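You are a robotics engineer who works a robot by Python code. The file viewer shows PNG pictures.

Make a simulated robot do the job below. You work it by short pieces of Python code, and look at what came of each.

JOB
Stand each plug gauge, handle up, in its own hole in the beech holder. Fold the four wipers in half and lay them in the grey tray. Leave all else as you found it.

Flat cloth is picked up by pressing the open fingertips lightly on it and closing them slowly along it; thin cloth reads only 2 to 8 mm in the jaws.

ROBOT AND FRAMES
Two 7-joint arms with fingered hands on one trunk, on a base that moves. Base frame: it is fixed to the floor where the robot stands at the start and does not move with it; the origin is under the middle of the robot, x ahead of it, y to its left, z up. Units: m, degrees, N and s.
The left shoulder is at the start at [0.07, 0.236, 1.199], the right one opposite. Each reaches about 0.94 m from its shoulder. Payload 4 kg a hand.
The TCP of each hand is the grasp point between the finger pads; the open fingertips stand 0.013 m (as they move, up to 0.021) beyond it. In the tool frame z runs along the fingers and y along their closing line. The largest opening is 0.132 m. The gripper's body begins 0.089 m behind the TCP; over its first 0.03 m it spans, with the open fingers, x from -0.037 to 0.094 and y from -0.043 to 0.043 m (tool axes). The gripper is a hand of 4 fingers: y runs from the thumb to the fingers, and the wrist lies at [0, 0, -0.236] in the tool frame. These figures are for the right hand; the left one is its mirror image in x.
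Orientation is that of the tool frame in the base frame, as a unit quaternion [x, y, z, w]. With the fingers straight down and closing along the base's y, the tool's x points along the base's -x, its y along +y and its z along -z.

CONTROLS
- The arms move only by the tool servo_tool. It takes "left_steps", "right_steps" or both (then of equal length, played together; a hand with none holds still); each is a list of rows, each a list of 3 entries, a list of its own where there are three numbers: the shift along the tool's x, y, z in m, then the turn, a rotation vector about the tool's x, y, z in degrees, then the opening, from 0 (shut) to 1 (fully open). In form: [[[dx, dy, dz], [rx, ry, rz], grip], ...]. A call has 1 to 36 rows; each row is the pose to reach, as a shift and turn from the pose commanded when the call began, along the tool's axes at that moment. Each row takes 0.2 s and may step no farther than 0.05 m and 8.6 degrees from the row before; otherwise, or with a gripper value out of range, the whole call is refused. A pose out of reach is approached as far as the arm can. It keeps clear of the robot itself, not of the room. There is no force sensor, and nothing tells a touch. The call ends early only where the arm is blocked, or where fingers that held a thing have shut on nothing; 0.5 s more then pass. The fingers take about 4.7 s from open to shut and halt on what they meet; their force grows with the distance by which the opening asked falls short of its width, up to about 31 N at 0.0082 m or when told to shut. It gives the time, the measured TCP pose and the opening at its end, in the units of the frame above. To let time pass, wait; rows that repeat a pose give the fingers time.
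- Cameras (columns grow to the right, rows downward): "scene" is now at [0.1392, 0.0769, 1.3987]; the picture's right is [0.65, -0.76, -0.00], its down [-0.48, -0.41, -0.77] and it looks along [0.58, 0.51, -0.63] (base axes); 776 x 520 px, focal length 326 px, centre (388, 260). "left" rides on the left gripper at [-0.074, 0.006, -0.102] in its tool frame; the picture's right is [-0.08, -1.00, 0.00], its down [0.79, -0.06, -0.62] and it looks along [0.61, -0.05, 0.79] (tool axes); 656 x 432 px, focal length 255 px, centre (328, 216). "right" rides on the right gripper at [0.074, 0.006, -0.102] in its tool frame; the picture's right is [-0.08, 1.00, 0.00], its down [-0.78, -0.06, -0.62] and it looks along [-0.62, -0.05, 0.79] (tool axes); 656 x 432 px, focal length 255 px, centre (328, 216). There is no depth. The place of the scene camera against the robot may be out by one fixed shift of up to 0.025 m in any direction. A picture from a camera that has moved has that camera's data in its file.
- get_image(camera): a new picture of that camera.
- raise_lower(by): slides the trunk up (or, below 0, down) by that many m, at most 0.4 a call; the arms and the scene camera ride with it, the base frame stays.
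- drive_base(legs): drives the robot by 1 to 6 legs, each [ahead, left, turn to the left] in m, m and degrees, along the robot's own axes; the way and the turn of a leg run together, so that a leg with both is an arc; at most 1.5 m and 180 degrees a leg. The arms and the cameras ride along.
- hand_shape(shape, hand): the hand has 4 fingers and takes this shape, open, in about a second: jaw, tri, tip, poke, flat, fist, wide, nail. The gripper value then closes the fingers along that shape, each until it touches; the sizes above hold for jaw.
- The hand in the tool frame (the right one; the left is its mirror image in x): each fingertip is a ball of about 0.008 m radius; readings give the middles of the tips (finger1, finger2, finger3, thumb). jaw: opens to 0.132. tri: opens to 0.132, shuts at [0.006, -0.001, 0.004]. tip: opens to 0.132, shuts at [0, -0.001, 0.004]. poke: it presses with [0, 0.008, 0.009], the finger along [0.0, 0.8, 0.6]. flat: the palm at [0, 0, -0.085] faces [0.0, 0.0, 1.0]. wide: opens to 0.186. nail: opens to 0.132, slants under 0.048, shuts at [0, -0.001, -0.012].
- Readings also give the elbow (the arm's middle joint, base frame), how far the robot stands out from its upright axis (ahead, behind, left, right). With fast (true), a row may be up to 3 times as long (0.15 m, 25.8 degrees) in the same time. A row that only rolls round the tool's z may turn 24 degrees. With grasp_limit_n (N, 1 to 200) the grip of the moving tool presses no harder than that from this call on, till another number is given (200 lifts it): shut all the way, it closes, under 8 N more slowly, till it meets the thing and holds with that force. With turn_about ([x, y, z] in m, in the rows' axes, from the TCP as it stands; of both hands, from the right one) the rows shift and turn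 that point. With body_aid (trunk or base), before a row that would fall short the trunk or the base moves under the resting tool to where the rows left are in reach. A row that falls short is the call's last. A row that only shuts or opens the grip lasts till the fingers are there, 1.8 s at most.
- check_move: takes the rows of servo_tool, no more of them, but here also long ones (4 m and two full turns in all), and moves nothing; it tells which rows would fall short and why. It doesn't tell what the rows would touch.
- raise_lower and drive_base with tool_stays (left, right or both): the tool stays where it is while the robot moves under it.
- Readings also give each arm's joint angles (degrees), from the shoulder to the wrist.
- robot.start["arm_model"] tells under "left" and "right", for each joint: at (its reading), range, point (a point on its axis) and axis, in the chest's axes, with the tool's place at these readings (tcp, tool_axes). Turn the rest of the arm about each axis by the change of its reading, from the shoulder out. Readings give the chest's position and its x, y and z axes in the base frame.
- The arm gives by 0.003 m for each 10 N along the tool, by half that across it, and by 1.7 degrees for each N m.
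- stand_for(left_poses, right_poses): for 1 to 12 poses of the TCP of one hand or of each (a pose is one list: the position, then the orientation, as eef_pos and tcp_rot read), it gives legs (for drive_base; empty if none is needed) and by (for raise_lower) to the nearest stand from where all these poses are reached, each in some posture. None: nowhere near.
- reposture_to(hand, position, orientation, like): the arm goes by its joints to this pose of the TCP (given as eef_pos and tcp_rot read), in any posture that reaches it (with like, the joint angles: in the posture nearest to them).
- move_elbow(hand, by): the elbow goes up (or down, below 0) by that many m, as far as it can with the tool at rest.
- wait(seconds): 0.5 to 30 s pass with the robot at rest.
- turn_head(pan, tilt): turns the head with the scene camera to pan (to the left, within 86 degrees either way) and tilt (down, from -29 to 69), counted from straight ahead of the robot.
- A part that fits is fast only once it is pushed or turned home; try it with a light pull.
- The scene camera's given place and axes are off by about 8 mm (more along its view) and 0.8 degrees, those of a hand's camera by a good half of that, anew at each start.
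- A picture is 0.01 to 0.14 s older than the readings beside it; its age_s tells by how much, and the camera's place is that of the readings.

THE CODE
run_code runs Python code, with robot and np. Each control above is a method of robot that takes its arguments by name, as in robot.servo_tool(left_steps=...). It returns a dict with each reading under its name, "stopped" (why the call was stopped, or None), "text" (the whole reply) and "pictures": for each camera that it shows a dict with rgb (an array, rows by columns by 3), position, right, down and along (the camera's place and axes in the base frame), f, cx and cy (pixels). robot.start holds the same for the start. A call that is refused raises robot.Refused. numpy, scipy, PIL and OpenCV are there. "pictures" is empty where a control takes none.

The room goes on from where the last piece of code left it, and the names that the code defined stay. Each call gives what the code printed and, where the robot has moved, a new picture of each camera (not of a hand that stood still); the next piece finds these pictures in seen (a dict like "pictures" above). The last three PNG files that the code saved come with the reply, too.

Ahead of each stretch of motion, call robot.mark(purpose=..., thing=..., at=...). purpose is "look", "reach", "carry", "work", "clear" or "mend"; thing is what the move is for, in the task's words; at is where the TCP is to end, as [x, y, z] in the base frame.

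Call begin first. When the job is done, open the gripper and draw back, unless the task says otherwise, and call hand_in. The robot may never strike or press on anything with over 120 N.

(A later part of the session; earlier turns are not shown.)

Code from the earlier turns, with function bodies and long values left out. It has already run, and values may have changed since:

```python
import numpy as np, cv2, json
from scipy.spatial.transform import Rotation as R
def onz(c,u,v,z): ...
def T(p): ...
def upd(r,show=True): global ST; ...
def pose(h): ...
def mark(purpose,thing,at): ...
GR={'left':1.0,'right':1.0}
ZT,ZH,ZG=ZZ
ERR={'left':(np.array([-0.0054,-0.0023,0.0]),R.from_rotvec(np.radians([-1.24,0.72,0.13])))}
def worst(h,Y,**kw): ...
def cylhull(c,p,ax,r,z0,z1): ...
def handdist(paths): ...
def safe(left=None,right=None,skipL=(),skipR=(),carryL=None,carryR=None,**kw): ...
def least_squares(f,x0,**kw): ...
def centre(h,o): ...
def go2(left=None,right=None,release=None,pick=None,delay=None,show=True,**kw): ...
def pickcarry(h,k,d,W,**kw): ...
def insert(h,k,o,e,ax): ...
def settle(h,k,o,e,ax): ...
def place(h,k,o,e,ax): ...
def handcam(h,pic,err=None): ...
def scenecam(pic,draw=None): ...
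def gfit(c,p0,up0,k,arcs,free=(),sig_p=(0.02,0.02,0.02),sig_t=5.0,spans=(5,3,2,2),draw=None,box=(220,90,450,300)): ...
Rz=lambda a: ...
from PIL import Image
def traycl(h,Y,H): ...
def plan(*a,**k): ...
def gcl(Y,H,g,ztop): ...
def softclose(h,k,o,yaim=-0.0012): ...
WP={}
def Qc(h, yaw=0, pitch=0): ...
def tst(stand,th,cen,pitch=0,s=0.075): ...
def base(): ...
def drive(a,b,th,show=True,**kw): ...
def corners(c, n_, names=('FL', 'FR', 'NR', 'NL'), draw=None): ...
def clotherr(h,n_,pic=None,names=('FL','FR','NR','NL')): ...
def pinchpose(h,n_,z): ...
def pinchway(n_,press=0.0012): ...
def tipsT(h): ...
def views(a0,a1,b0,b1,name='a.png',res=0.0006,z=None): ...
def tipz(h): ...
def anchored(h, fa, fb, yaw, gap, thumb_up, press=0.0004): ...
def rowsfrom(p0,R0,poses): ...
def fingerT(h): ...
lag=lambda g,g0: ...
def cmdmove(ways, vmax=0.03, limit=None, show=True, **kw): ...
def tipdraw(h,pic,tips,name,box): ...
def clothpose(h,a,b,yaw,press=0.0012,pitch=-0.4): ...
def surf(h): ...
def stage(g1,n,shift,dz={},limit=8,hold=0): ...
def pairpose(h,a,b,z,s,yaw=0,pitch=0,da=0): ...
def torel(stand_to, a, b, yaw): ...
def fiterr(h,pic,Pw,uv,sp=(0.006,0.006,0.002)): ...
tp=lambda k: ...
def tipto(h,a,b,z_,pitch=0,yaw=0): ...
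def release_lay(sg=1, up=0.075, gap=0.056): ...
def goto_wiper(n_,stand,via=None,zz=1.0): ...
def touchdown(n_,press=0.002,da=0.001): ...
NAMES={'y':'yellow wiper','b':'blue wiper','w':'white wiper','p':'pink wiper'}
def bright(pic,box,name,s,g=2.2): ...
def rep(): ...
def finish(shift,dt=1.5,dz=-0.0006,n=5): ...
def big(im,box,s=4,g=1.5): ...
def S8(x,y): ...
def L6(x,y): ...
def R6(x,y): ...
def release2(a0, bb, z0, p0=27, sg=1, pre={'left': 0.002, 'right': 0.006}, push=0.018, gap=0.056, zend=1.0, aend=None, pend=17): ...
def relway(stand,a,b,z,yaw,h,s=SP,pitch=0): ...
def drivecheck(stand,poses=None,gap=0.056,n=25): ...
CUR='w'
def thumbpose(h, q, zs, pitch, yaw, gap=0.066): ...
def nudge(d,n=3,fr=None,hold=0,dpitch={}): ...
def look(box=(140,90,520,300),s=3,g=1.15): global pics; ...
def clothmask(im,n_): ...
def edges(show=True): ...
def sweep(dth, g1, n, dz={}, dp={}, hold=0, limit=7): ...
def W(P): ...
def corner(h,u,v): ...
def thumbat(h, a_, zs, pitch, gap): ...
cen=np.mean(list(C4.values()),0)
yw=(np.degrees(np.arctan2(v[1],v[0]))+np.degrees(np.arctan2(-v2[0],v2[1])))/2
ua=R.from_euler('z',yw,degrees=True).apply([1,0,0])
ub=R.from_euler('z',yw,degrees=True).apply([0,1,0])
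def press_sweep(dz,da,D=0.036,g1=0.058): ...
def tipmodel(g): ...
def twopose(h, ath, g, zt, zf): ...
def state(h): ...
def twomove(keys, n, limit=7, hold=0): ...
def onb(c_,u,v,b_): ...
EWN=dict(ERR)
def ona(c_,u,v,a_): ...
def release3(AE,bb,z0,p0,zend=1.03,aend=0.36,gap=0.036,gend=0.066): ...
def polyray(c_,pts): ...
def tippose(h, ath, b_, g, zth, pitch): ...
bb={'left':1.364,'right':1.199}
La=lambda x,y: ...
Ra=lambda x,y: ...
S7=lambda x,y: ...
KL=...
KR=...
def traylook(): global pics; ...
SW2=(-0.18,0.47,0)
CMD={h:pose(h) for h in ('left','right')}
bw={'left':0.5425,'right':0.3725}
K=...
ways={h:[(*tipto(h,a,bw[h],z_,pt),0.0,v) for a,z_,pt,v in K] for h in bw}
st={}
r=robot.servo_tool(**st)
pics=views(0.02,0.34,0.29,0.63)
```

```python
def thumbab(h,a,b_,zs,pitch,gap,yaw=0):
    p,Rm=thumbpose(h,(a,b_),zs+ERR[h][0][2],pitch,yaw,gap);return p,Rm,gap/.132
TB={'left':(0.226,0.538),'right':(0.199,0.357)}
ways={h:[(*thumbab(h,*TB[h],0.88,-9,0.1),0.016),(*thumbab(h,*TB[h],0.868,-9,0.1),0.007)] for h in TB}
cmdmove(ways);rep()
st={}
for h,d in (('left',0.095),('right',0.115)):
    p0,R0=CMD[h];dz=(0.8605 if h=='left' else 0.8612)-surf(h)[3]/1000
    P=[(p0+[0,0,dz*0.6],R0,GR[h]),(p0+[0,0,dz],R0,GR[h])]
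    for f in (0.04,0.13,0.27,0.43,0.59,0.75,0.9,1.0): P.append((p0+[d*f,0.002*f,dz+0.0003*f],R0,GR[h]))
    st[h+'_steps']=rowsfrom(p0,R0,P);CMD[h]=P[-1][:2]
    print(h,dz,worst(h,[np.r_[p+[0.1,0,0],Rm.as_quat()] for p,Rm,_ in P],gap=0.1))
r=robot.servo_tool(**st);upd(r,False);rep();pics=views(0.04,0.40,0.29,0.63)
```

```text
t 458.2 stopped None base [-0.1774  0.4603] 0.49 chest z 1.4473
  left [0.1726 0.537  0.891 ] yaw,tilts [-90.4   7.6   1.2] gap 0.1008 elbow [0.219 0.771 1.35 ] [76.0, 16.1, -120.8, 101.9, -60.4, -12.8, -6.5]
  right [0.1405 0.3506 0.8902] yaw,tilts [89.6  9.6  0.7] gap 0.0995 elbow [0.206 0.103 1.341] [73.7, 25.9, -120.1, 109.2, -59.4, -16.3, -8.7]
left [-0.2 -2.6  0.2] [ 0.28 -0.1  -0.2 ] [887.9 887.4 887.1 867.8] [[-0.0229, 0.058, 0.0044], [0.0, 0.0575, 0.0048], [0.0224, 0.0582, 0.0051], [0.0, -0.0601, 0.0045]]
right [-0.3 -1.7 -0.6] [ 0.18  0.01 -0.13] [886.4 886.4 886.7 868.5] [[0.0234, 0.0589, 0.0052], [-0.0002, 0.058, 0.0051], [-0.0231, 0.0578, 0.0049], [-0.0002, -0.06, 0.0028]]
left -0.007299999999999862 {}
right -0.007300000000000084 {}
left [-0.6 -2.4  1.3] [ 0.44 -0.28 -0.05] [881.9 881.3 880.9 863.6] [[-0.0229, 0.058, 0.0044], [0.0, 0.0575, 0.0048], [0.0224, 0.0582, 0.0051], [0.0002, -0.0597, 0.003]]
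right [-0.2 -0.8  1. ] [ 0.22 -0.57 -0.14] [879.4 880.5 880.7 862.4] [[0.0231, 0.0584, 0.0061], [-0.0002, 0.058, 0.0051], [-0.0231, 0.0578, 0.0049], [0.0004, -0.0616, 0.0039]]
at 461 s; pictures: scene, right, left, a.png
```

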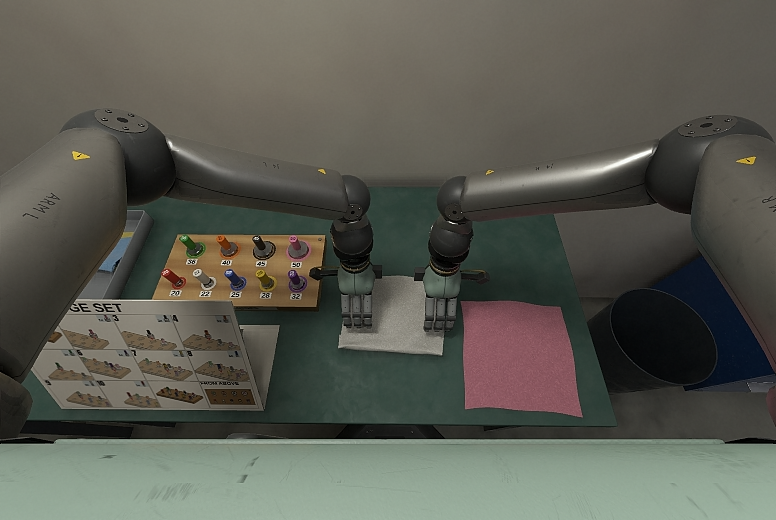

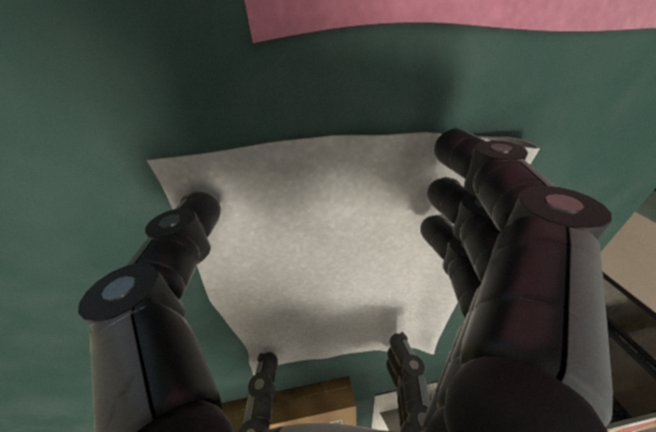

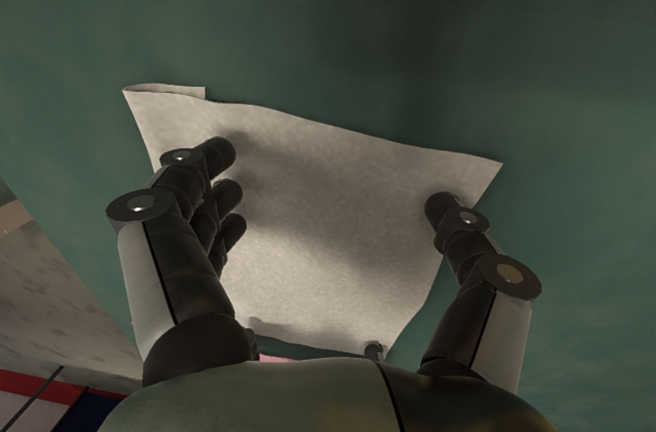

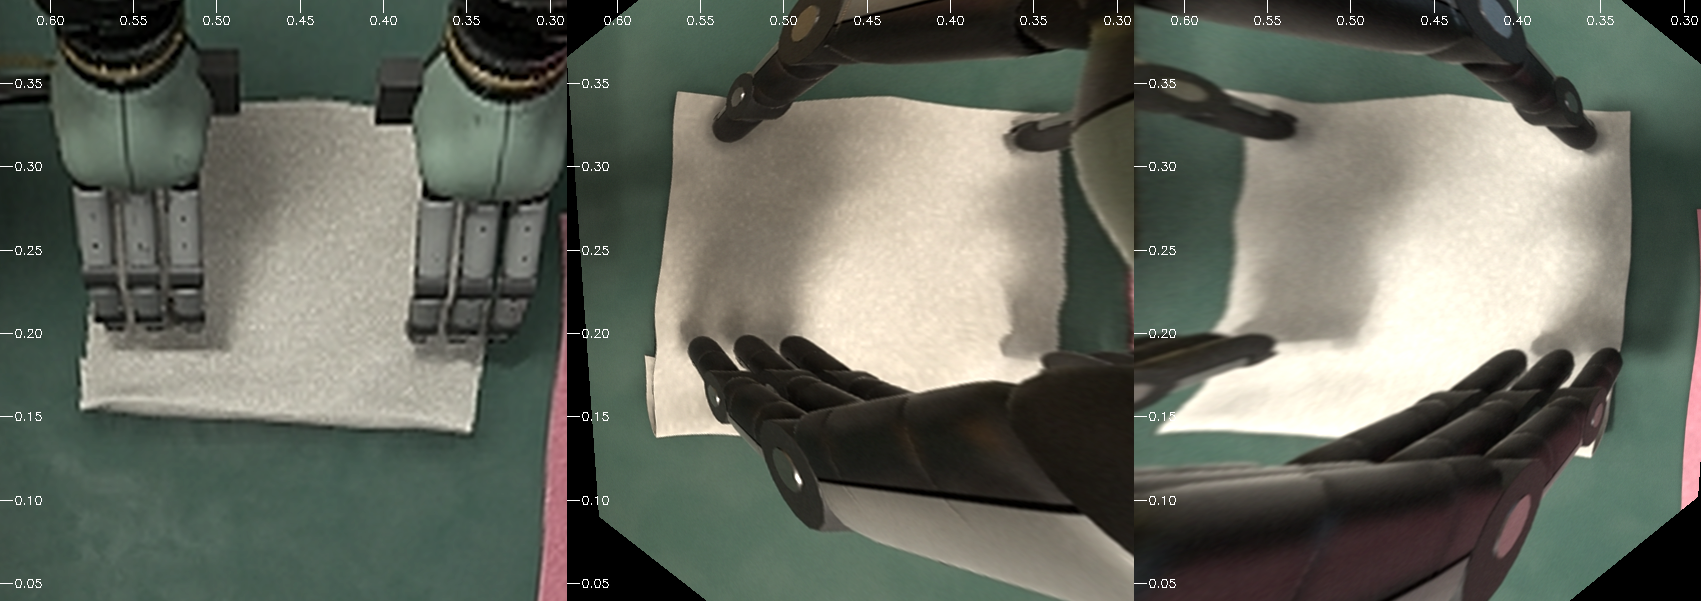

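```python
st={}
for h,d,dz in (('left',0.095,0.0008),('right',0.104,0.0005)):
    p0,R0=CMD[h];P=[(p0+[d*f,0.006*f,dz*f],R0,GR[h]) for f in (0.06,0.19,0.35,0.51,0.67,0.82,0.94,1.0)]
    st[h+'_steps']=rowsfrom(p0,R0,P);CMD[h]=P[-1][:2]
r=robot.servo_tool(**st);upd(r,False);rep();pics=views(0.13,0.49,0.29,0.63)
```

```text
left [-0.9 -2.3  1.3] [ 0.44 -0.28 -0.05] [882.7 882.1 881.7 864. ] [[-0.0229, 0.058, 0.0044], [0.0, 0.0575, 0.0048], [0.0224, 0.0582, 0.0051], [0.0, -0.061, 0.0032]]
right [-0.1 -1.1  0.8] [ 0.41 -0.26 -0.07] [880.  881.1 881.4 862.5] [[0.0231, 0.0584, 0.0061], [-0.0002, 0.058, 0.0051], [-0.0231, 0.0578, 0.0049], [-0.0002, -0.0613, 0.0038]]
at 463 s; pictures: scene, right, left, a.png
```

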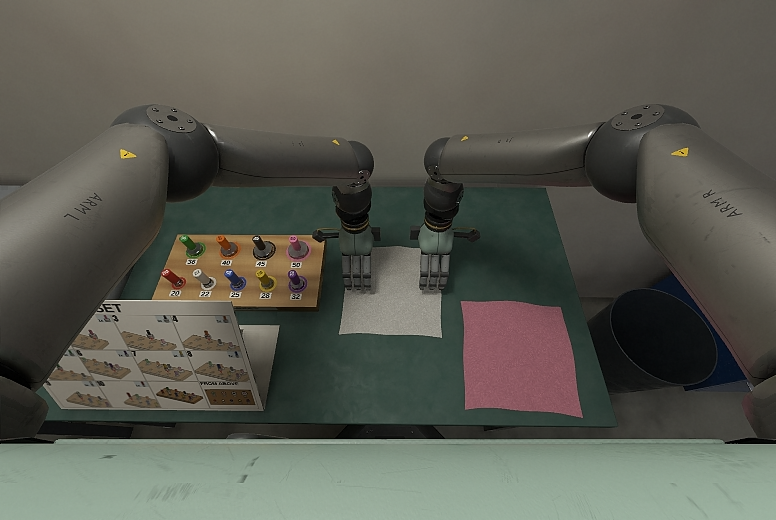

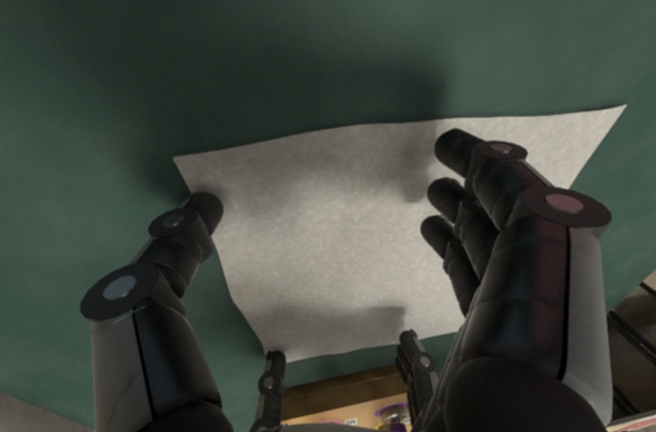

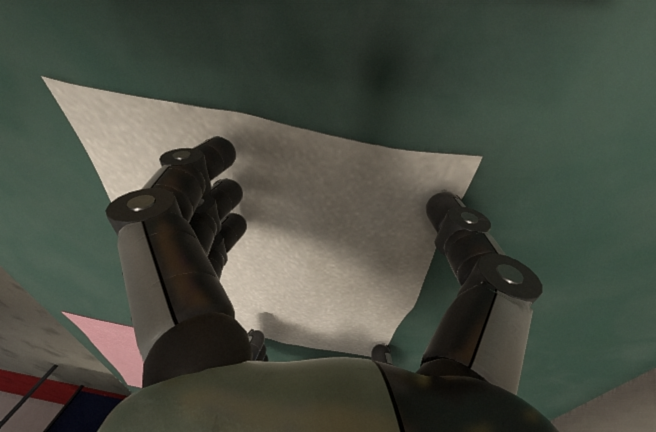

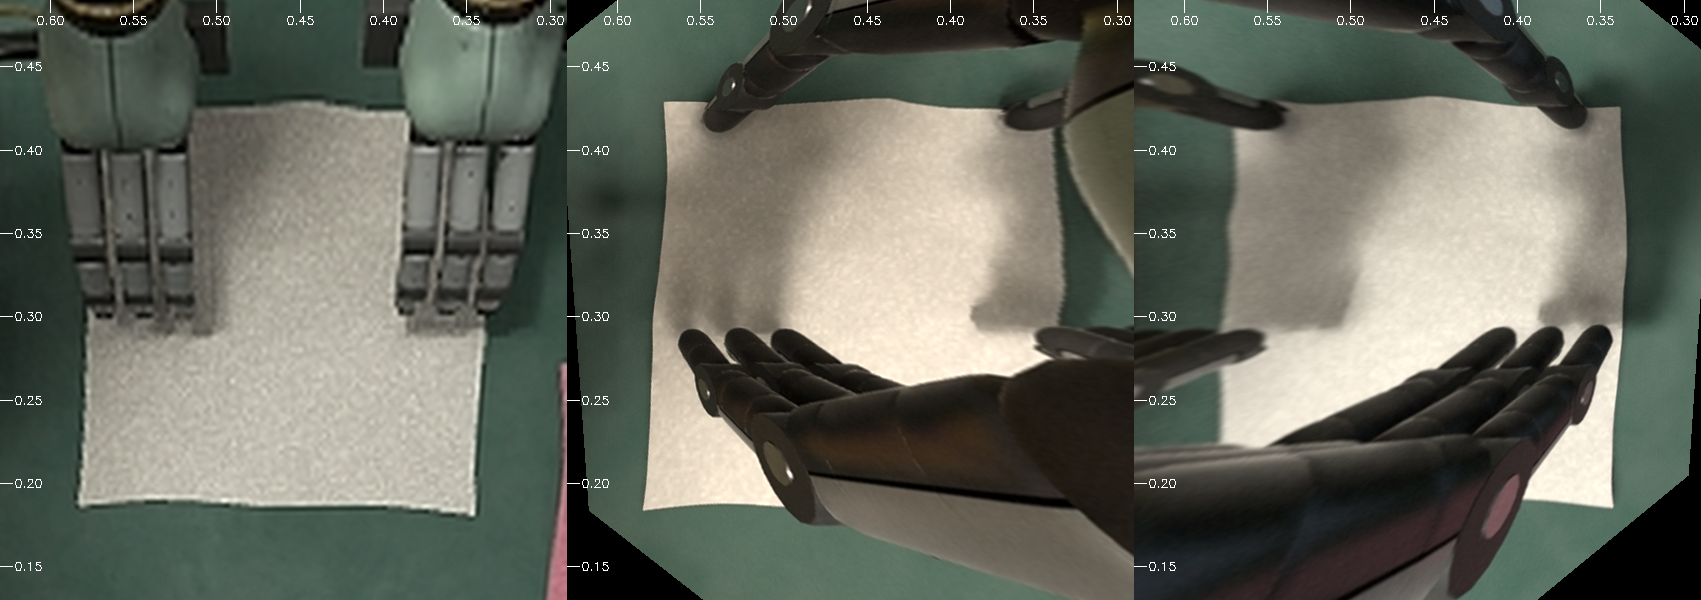

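```python
C4={k:T(onz(handcam(h,pics[h]),u,v,ZT+0.001)) for k,(h,u,v) in {'FL':('left',482,156),'NL':('left',40.5,75),'FR':('right',172.5,157),'NR':('right',627,104)}.items()}
def setwiper(C4):
    global cen,yw,ua,ub
    cen=np.mean(list(C4.values()),0);v=C4['FL']+C4['FR']-C4['NL']-C4['NR'];v2=C4['FL']+C4['NL']-C4['FR']-C4['NR']
    yw=(np.degrees(np.arctan2(v[1],v[0]))+np.degrees(np.arctan2(-v2[0],v2[1])))/2
    WP[CUR]=(cen,yw);ua=R.from_euler('z',yw,degrees=True).apply([1,0,0]);ub=R.from_euler('z',yw,degrees=True).apply([0,1,0])
    print({k:v.round(4) for k,v in C4.items()},cen,yw)
setwiper(C4)
OFF={h:np.zeros(3) for h in ('left','right')}
ways={}
for h in ('left','right'):
    p0,R0=CMD[h]
    ways[h]=[(p0+[0,0,0.009],R0,GR[h],0.006),(*twopose(h,0.085,0.088,879,890),0.014),(*twopose(h,0.049,0.073,876,879),0.014),(*twopose(h,0.047,0.072,868,869.5),0.007)]
assert safe(**ways)
mark('reach',NAMES[CUR],ways['left'][-1][0])
cmdmove(ways);rep();look();edges()
```

```text
{'FL': array([0.4286, 0.5724, 0.8628]), 'NL': array([0.184 , 0.5853, 0.8628]), 'FR': array([0.426 , 0.3383, 0.8628]), 'NR': array([0.186 , 0.3424, 0.8628])} [0.3062 0.4596 0.8628] -1.0394423377192434
rows 8 every row is in reach {'left': {}, 'right': {}} hands 91.0
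t 465.0 stopped None base [-0.1774  0.4603] 0.49 chest z 1.4476
  left [0.314  0.5511 0.8825] yaw,tilts [-91.2  -0.3   1.2] gap 0.0742 elbow [0.225 0.759 1.363] [78.4, 13.9, -121.3, 82.7, -55.8, -8.2, -22.0]
  right [0.3056 0.3612 0.8816] yaw,tilts [88.7  1.2  0.8] gap 0.0738 elbow [0.223 0.14  1.355] [76.6, 19.6, -118.2, 85.5, -56.1, -9.0, -22.1]
left [-0.4 -2.1  0.5] [0.29 0.34 0.1 ] [871.  870.6 870.6 869. ] [[-0.0229, 0.0441, 0.0046], [0.0002, 0.0449, 0.0049], [0.0228, 0.0442, 0.0048], [0.0, -0.0479, 0.0032]]
right [-0.4 -1.8 -0.4] [ 0.33 -0.05  0.03] [869.7 869.4 868.8 867.6] [[0.0222, 0.0441, 0.0044], [-0.0003, 0.0436, 0.0049], [-0.0226, 0.0432, 0.0056], [-0.0004, -0.0475, 0.004]]
left near -120 far 123  take-up -3 | finger -44 thumb 49 | far-thumb 74 [[-120. -120. -121.]
 [ 124.  123.  123.]]
right near -119 far 121  take-up 1 | finger -42 thumb 49 | far-thumb 72 [[-118. -119. -119.]
 [ 121.  121.  121.]]
at 465 s; pictures: scene, right, left, a.png
```

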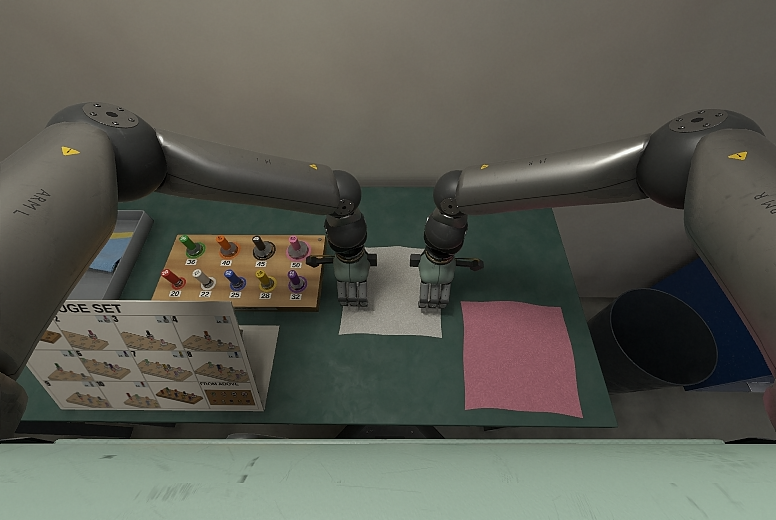

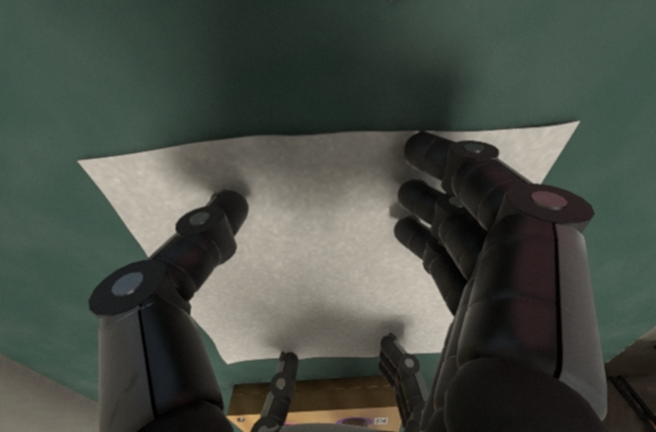

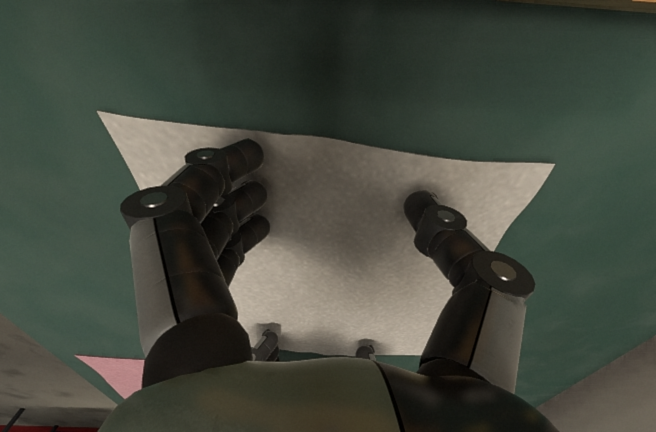

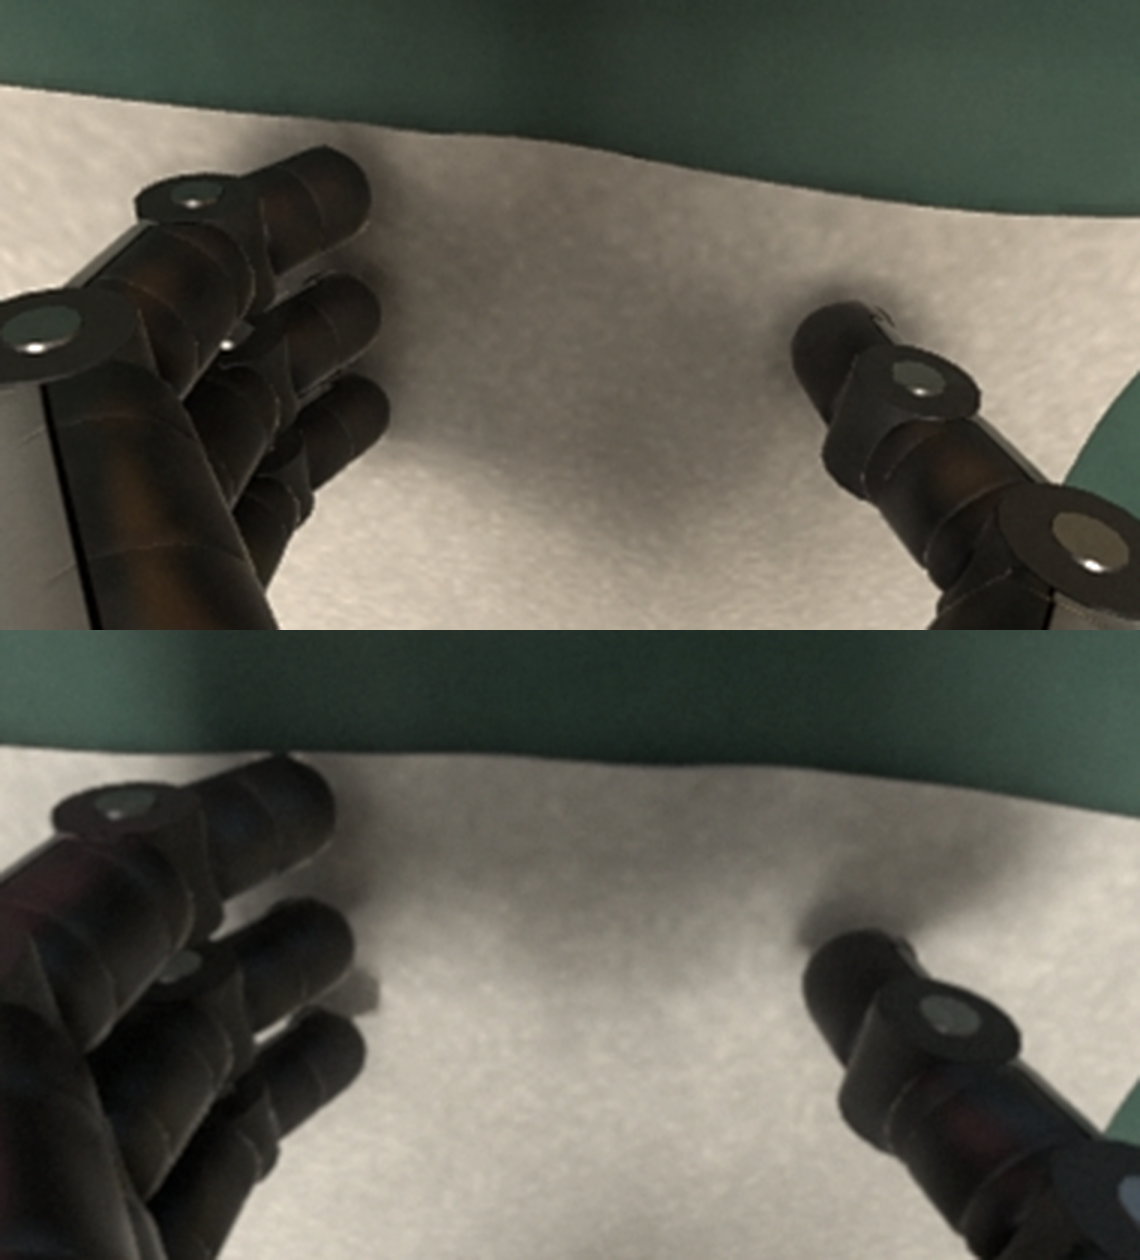

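```python
import inspect
print(OFF,ERR,CUR,cen,yw)
look();edges()
```

```text
{'left': array([0., 0., 0.]), 'right': array([0., 0., 0.])} {'left': (array([-0.005 , -0.0016,  0.0004]), Rotation.from_matrix(array([[ 0.9997, -0.0046,  0.0234],
                            [ 0.0043,  0.9999,  0.0156],
                            [-0.0234, -0.0155,  0.9996]]))), 'right': (array([ 0.0001,  0.0047, -0.0009]), Rotation.from_matrix(array([[ 0.9999, -0.0047, -0.011 ],
                            [ 0.0048,  1.    ,  0.0072],
                            [ 0.011 , -0.0072,  0.9999]])))} w [0.3062 0.4596 0.8628] -1.0394423377192434
left near -120 far 123  take-up -3 | finger -44 thumb 49 | far-thumb 74 [[-120. -120. -121.]
 [ 124.  123.  123.]]
right near -119 far 121  take-up 1 | finger -42 thumb 49 | far-thumb 72 [[-118. -119. -119.]
 [ 121.  121.  121.]]
at 465 s; pictures: a.png
```

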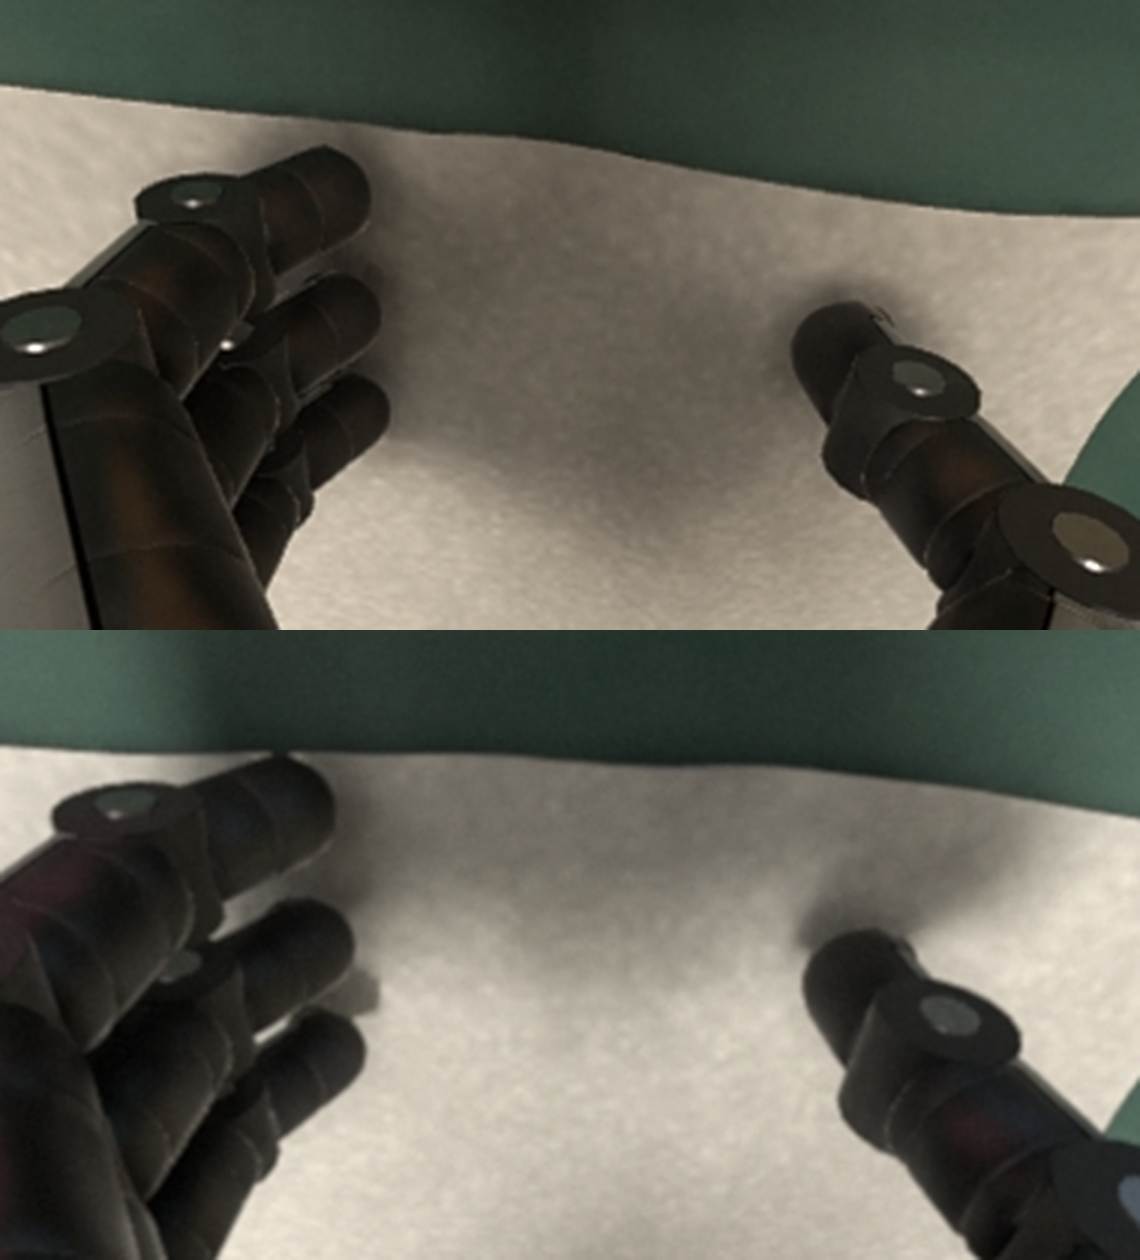

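```python
OFF['left']=np.array([0,0,0.0005]);OFF['right']=np.array([0,0,-0.0004])
print(state('left'),state('right'))
mark('reach',NAMES['w'],twopose('left',0.046,0.072,862,864)[0])
r=twomove({'left':[(0.046,0.072,863.5,865.3),(0.046,0.072,862.0,864.0)],'right':[(0.045,0.072,862.8,864.4),(0.045,0.072,861.3,863.1)]},[2,2],limit=12,hold=0)
look();edges()
```

```text
(np.float64(0.047), 0.072, np.float64(868.5), np.float64(870.0)) (np.float64(0.047), 0.072, np.float64(867.6), np.float64(869.1))
left [-0.5 -1.9  1.1] [0.28 0.02 0.09] [865.4 865.  865.  863. ] [[-0.0229, 0.0441, 0.0046], [0.0002, 0.0449, 0.0049], [0.0228, 0.0442, 0.0048], [0.0001, -0.0469, 0.0036]]
right [ 0.1 -1.   0.1] [ 0.4  -0.33  0.02] [864.1 863.8 863.6 862.3] [[0.0222, 0.0441, 0.0044], [0.0001, 0.0444, 0.0048], [-0.0229, 0.0441, 0.0052], [-0.0006, -0.0452, 0.0038]]
[0.072, 0.0722]
left near -120 far 124  take-up -3 | finger -45 thumb 47 | far-thumb 77 [[-120. -120. -121.]
 [ 124.  124.  124.]]
right near -118 far 121  take-up 1 | finger -45 thumb 45 | far-thumb 76 [[-118. -118. -119.]
 [ 121.  121.  122.]]
at 466 s; pictures: scene, right, left, a.png
```

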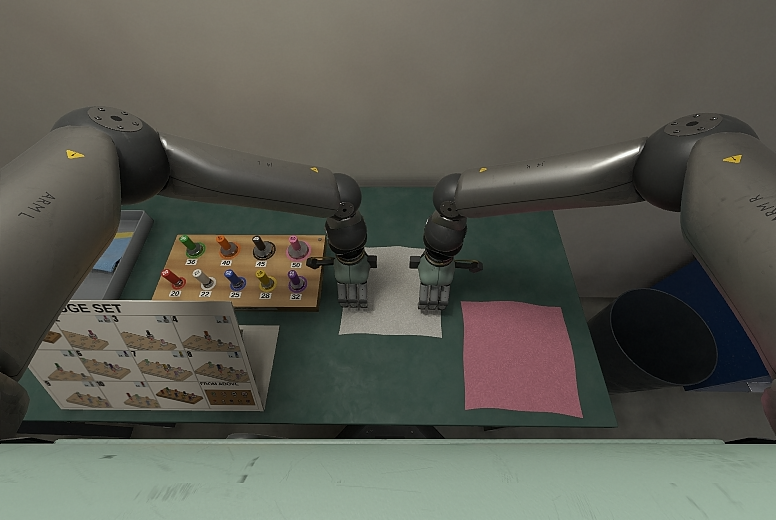

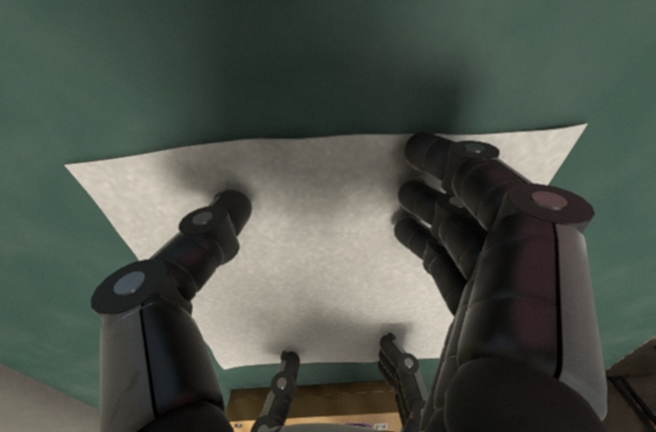

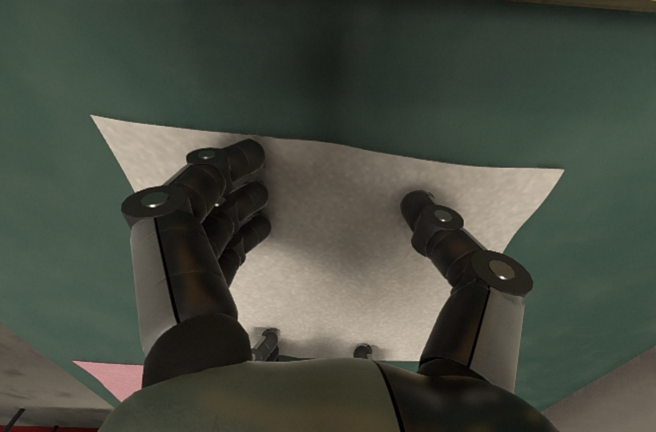

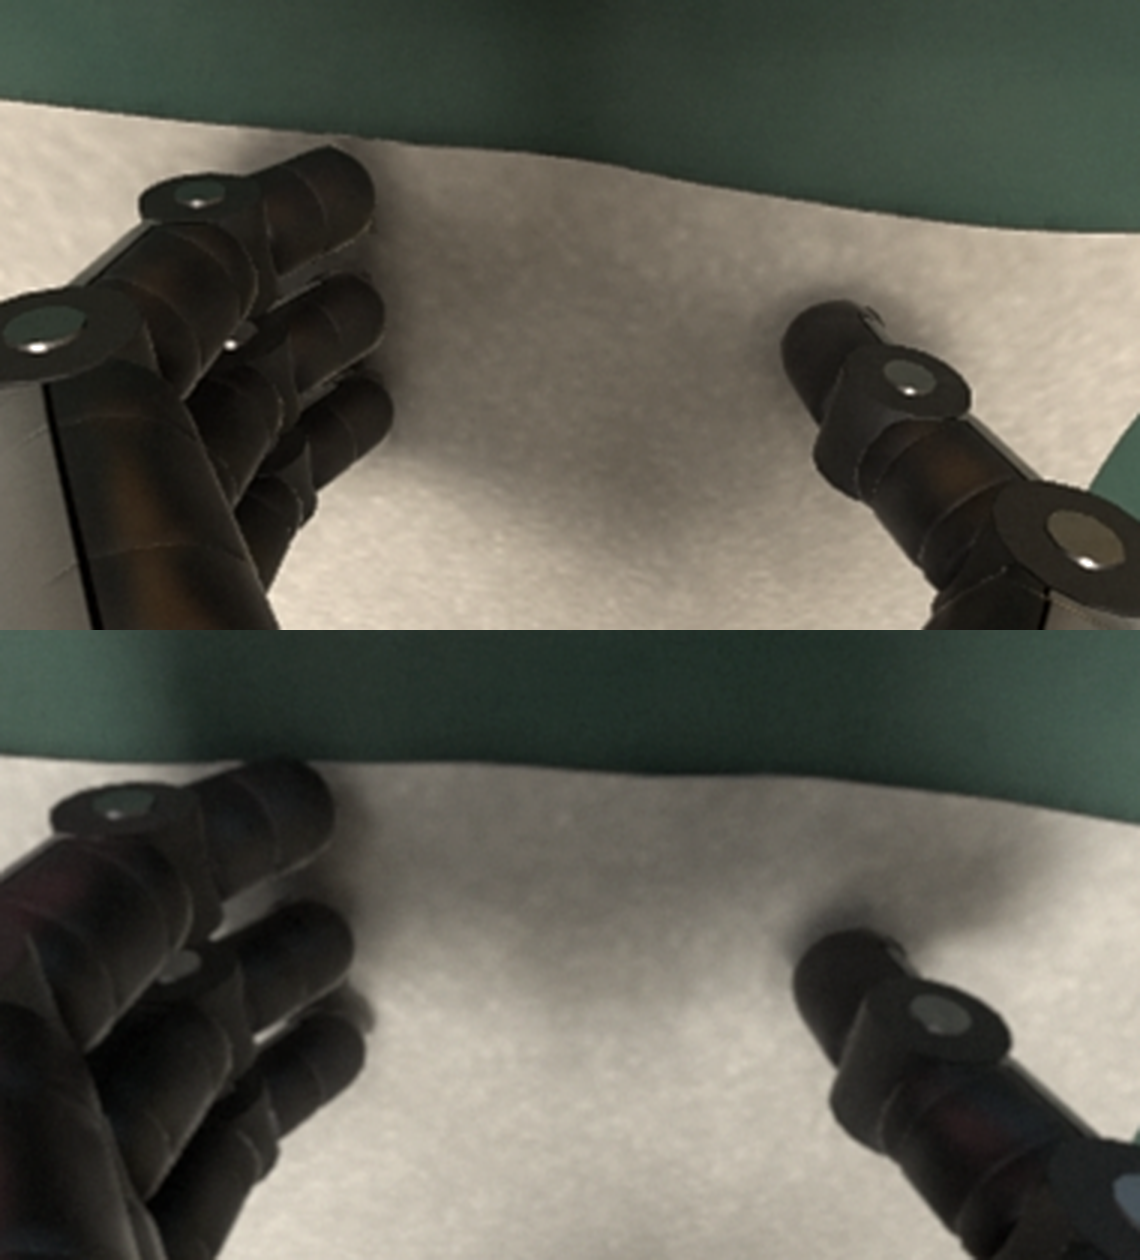

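```python
mark('work',NAMES['w'],twopose('left',0.018,0.044,862,864)[0])
r=twomove({'left':[(0.018,0.044,861.6,863.8)],'right':[(0.017,0.044,861.0,863.0)]},[10],limit=12,hold=0)
look();edges()
```

```text
left [-1.8 -2.   0.9] [0.42 0.01 0.08] [865.7 863.6 865.1 864.7] [[-0.023, 0.0249, 0.0033], [0.0004, 0.0243, 0.0052], [0.0242, 0.0243, 0.0035], [0.0001, -0.0223, 0.0009]]
right [-0.3 -1.7  0.2] [ 0.3  -0.18 -0.06] [863.3 864.1 863.7 863.8] [[0.0228, 0.0239, 0.0046], [-0.0001, 0.0247, 0.004], [-0.0228, 0.0256, 0.0045], [0.0002, -0.0222, 0.0013]]
[0.0354, 0.0347]
left near -114 far 83  take-up 44 | finger -40 thumb 7 | far-thumb 75 [[-113. -114. -115.]
 [  83.   83.   82.]]
right near -111 far 82  take-up 47 | finger -40 thumb 7 | far-thumb 75 [[-111. -111. -112.]
 [  82.   82.   82.]]
at 469 s; pictures: scene, right, left, a.png
```

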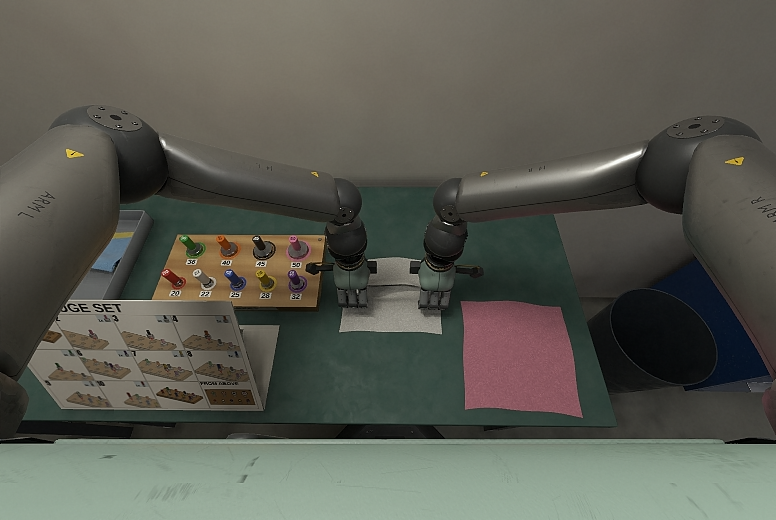

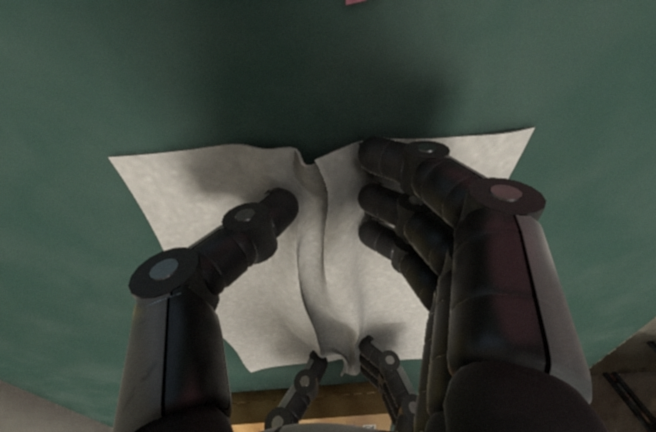

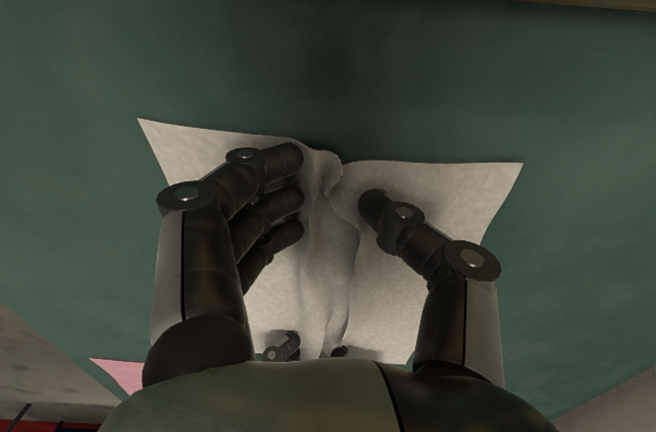

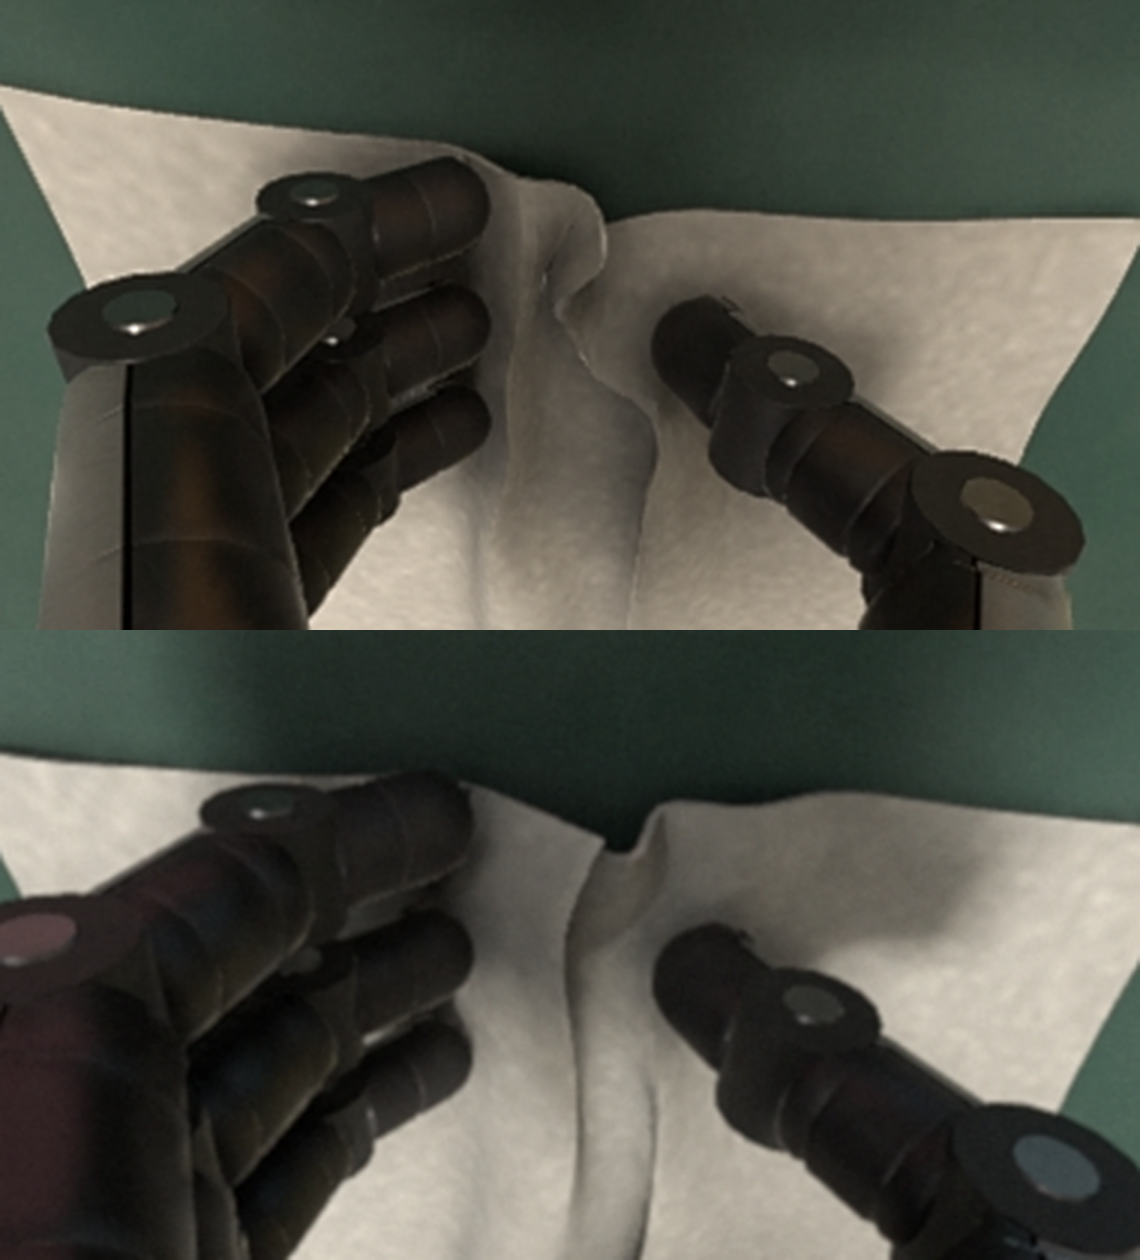

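```python
print(state('left'),state('right'))
mark('work',NAMES['w'],twopose('left',-0.003,0.016,862,864)[0])
r=twomove({'left':[(-0.003,0.016,861.9,863.9)],'right':[(-0.003,0.016,861.2,863.1)]},[7],limit=12,hold=0)
look();edges()
```

```text
(np.float64(0.018), np.float64(0.044), np.float64(861.6), np.float64(863.8)) (np.float64(0.017), np.float64(0.044), np.float64(861.0), np.float64(863.0))
left [-0.8 -1.8  1.2] [ 0.26  0.23 -0.01] [864.3 865.  866.1 865.2] [[-0.023, 0.0133, 0.0045], [-0.0003, 0.0139, 0.0037], [0.0232, 0.0123, 0.0024], [-0.0005, -0.009, 0.0]]
right [-0.2 -1.3  0.1] [ 0.13 -0.15  0.1 ] [864.4 863.1 863.4 865.2] [[0.023, 0.0112, 0.0029], [0.0007, 0.0128, 0.0044], [-0.0229, 0.0119, 0.0041], [-0.0003, -0.0069, -0.0008]]
[0.0155, 0.0131]
left near -103 far -6  take-up 144 | finger -35 thumb -12 | far-thumb 6 [[-102. -103. -103.]
 [  62.   -6.  -63.]]
right near -107 far 59  take-up 74 | finger -34 thumb -14 | far-thumb 73 [[-107. -107. -107.]
 [  59.   59.   59.]]
at 471 s; pictures: scene, right, left, a.png
```

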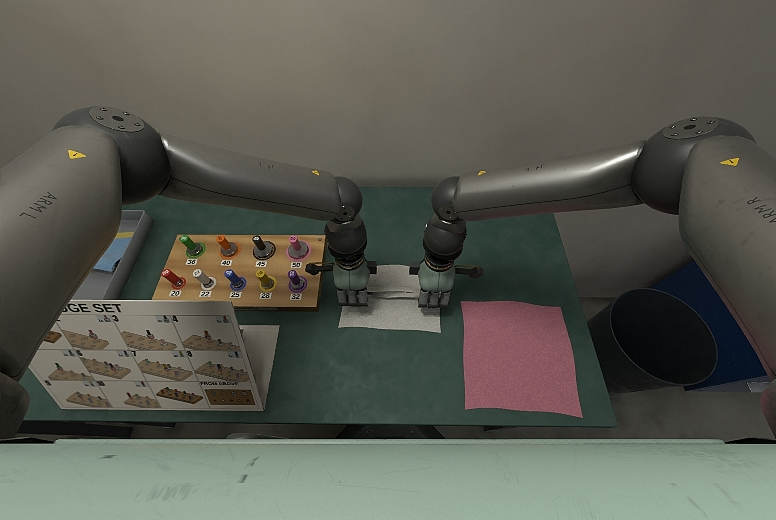

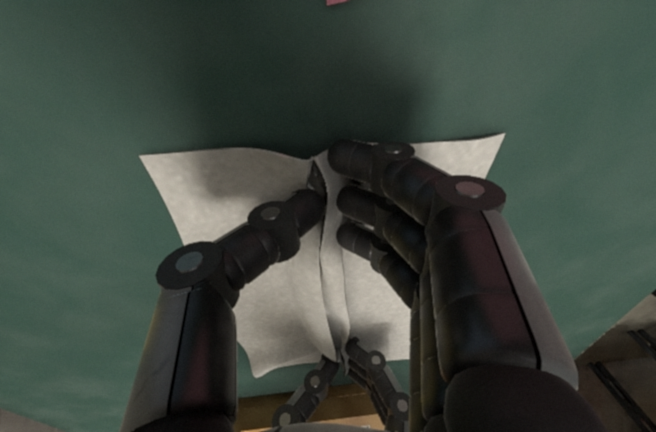

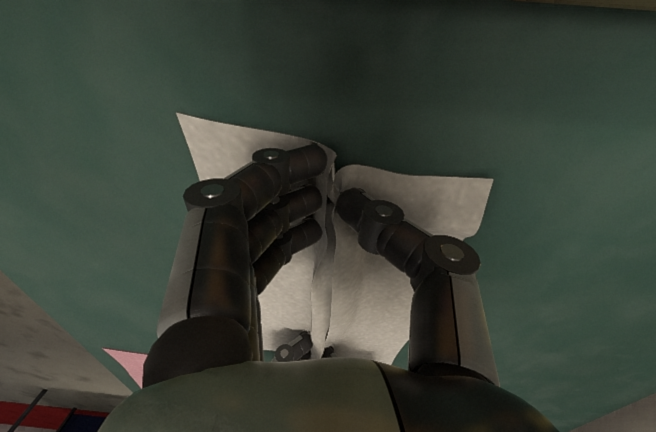

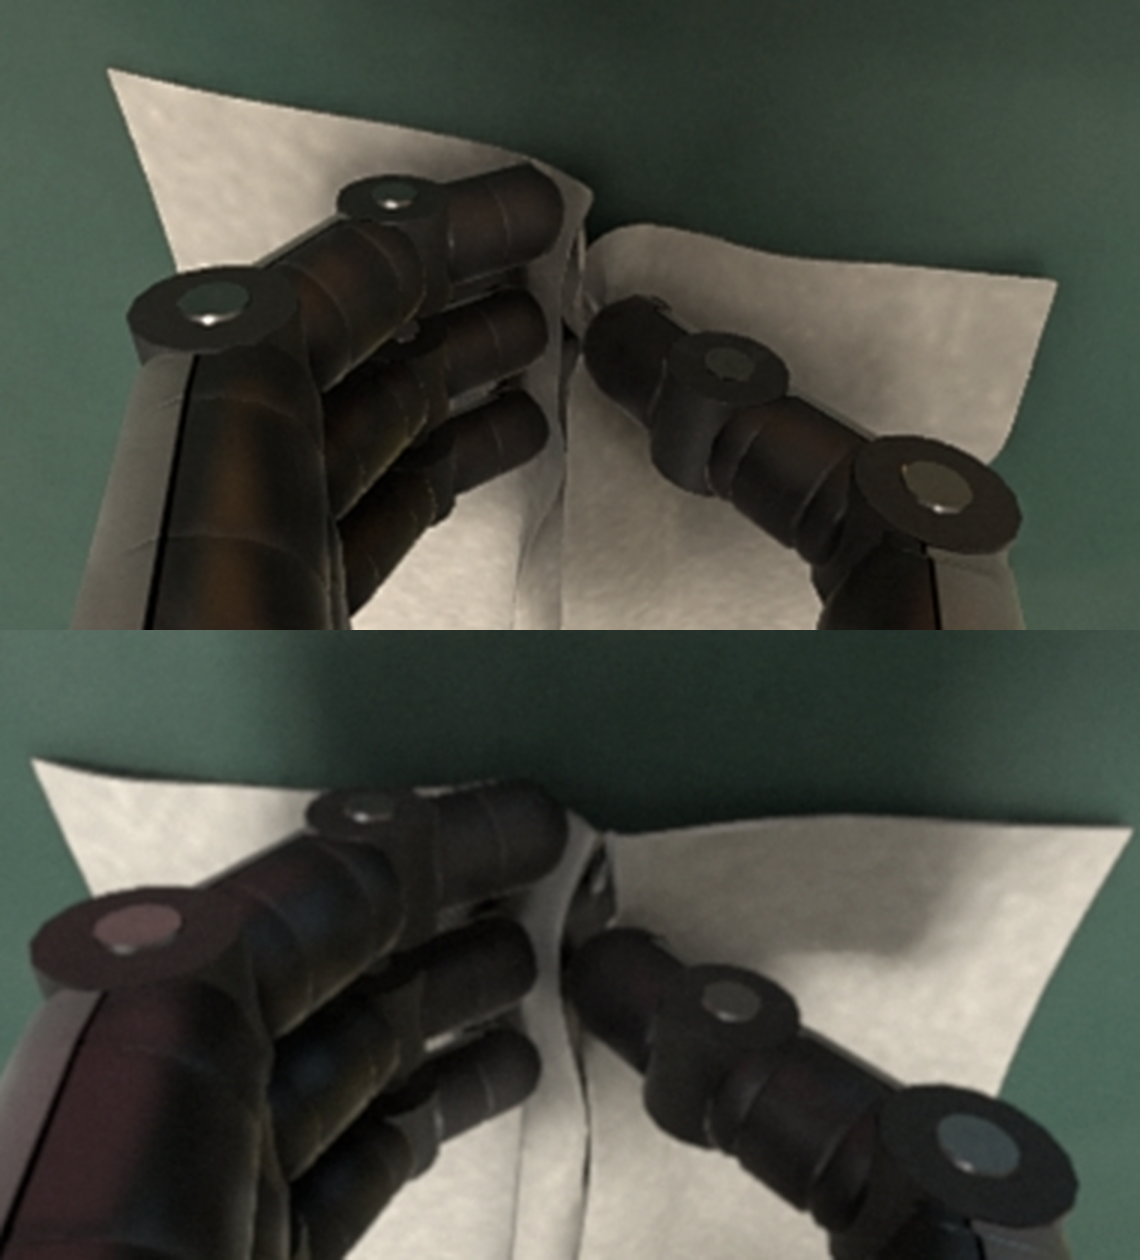

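```python
st={}
for h in ('left','right'):
    p0,R0=CMD[h];P=[(p0+[0,0,0.0003],R0,0.0),(p0+[0,0,0.0008],R0,0.0)]
    st[h+'_steps']=rowsfrom(p0,R0,P);CMD[h]=P[-1][:2];GR[h]=0.0
mark('work',NAMES['w'],CMD['left'][0])
r=robot.servo_tool(**st,grasp_limit_n=7);upd(r,False);print(r['stopped']);rep();print([ST[h+'_finger_gap'] for h in ('left','right')])
look()
```

```text
None
left [-1.  -2.   1.1] [ 0.26  0.23 -0.01] [865.4 865.8 865.6 864.3] [[-0.0233, 0.012, 0.004], [0.0, 0.0125, 0.0035], [0.0232, 0.0121, 0.0036], [0.0005, -0.0115, 0.0014]]
right [-0.5 -0.6 -0.1] [ 0.13 -0.15  0.1 ] [864.3 863.  863.5 864.5] [[0.0233, 0.0091, 0.0035], [0.0, 0.0126, 0.0051], [-0.023, 0.0102, 0.0045], [-0.0005, -0.0076, 0.0005]]
[0.0125, 0.0091]
at 472 s; pictures: scene, right, a.png
```

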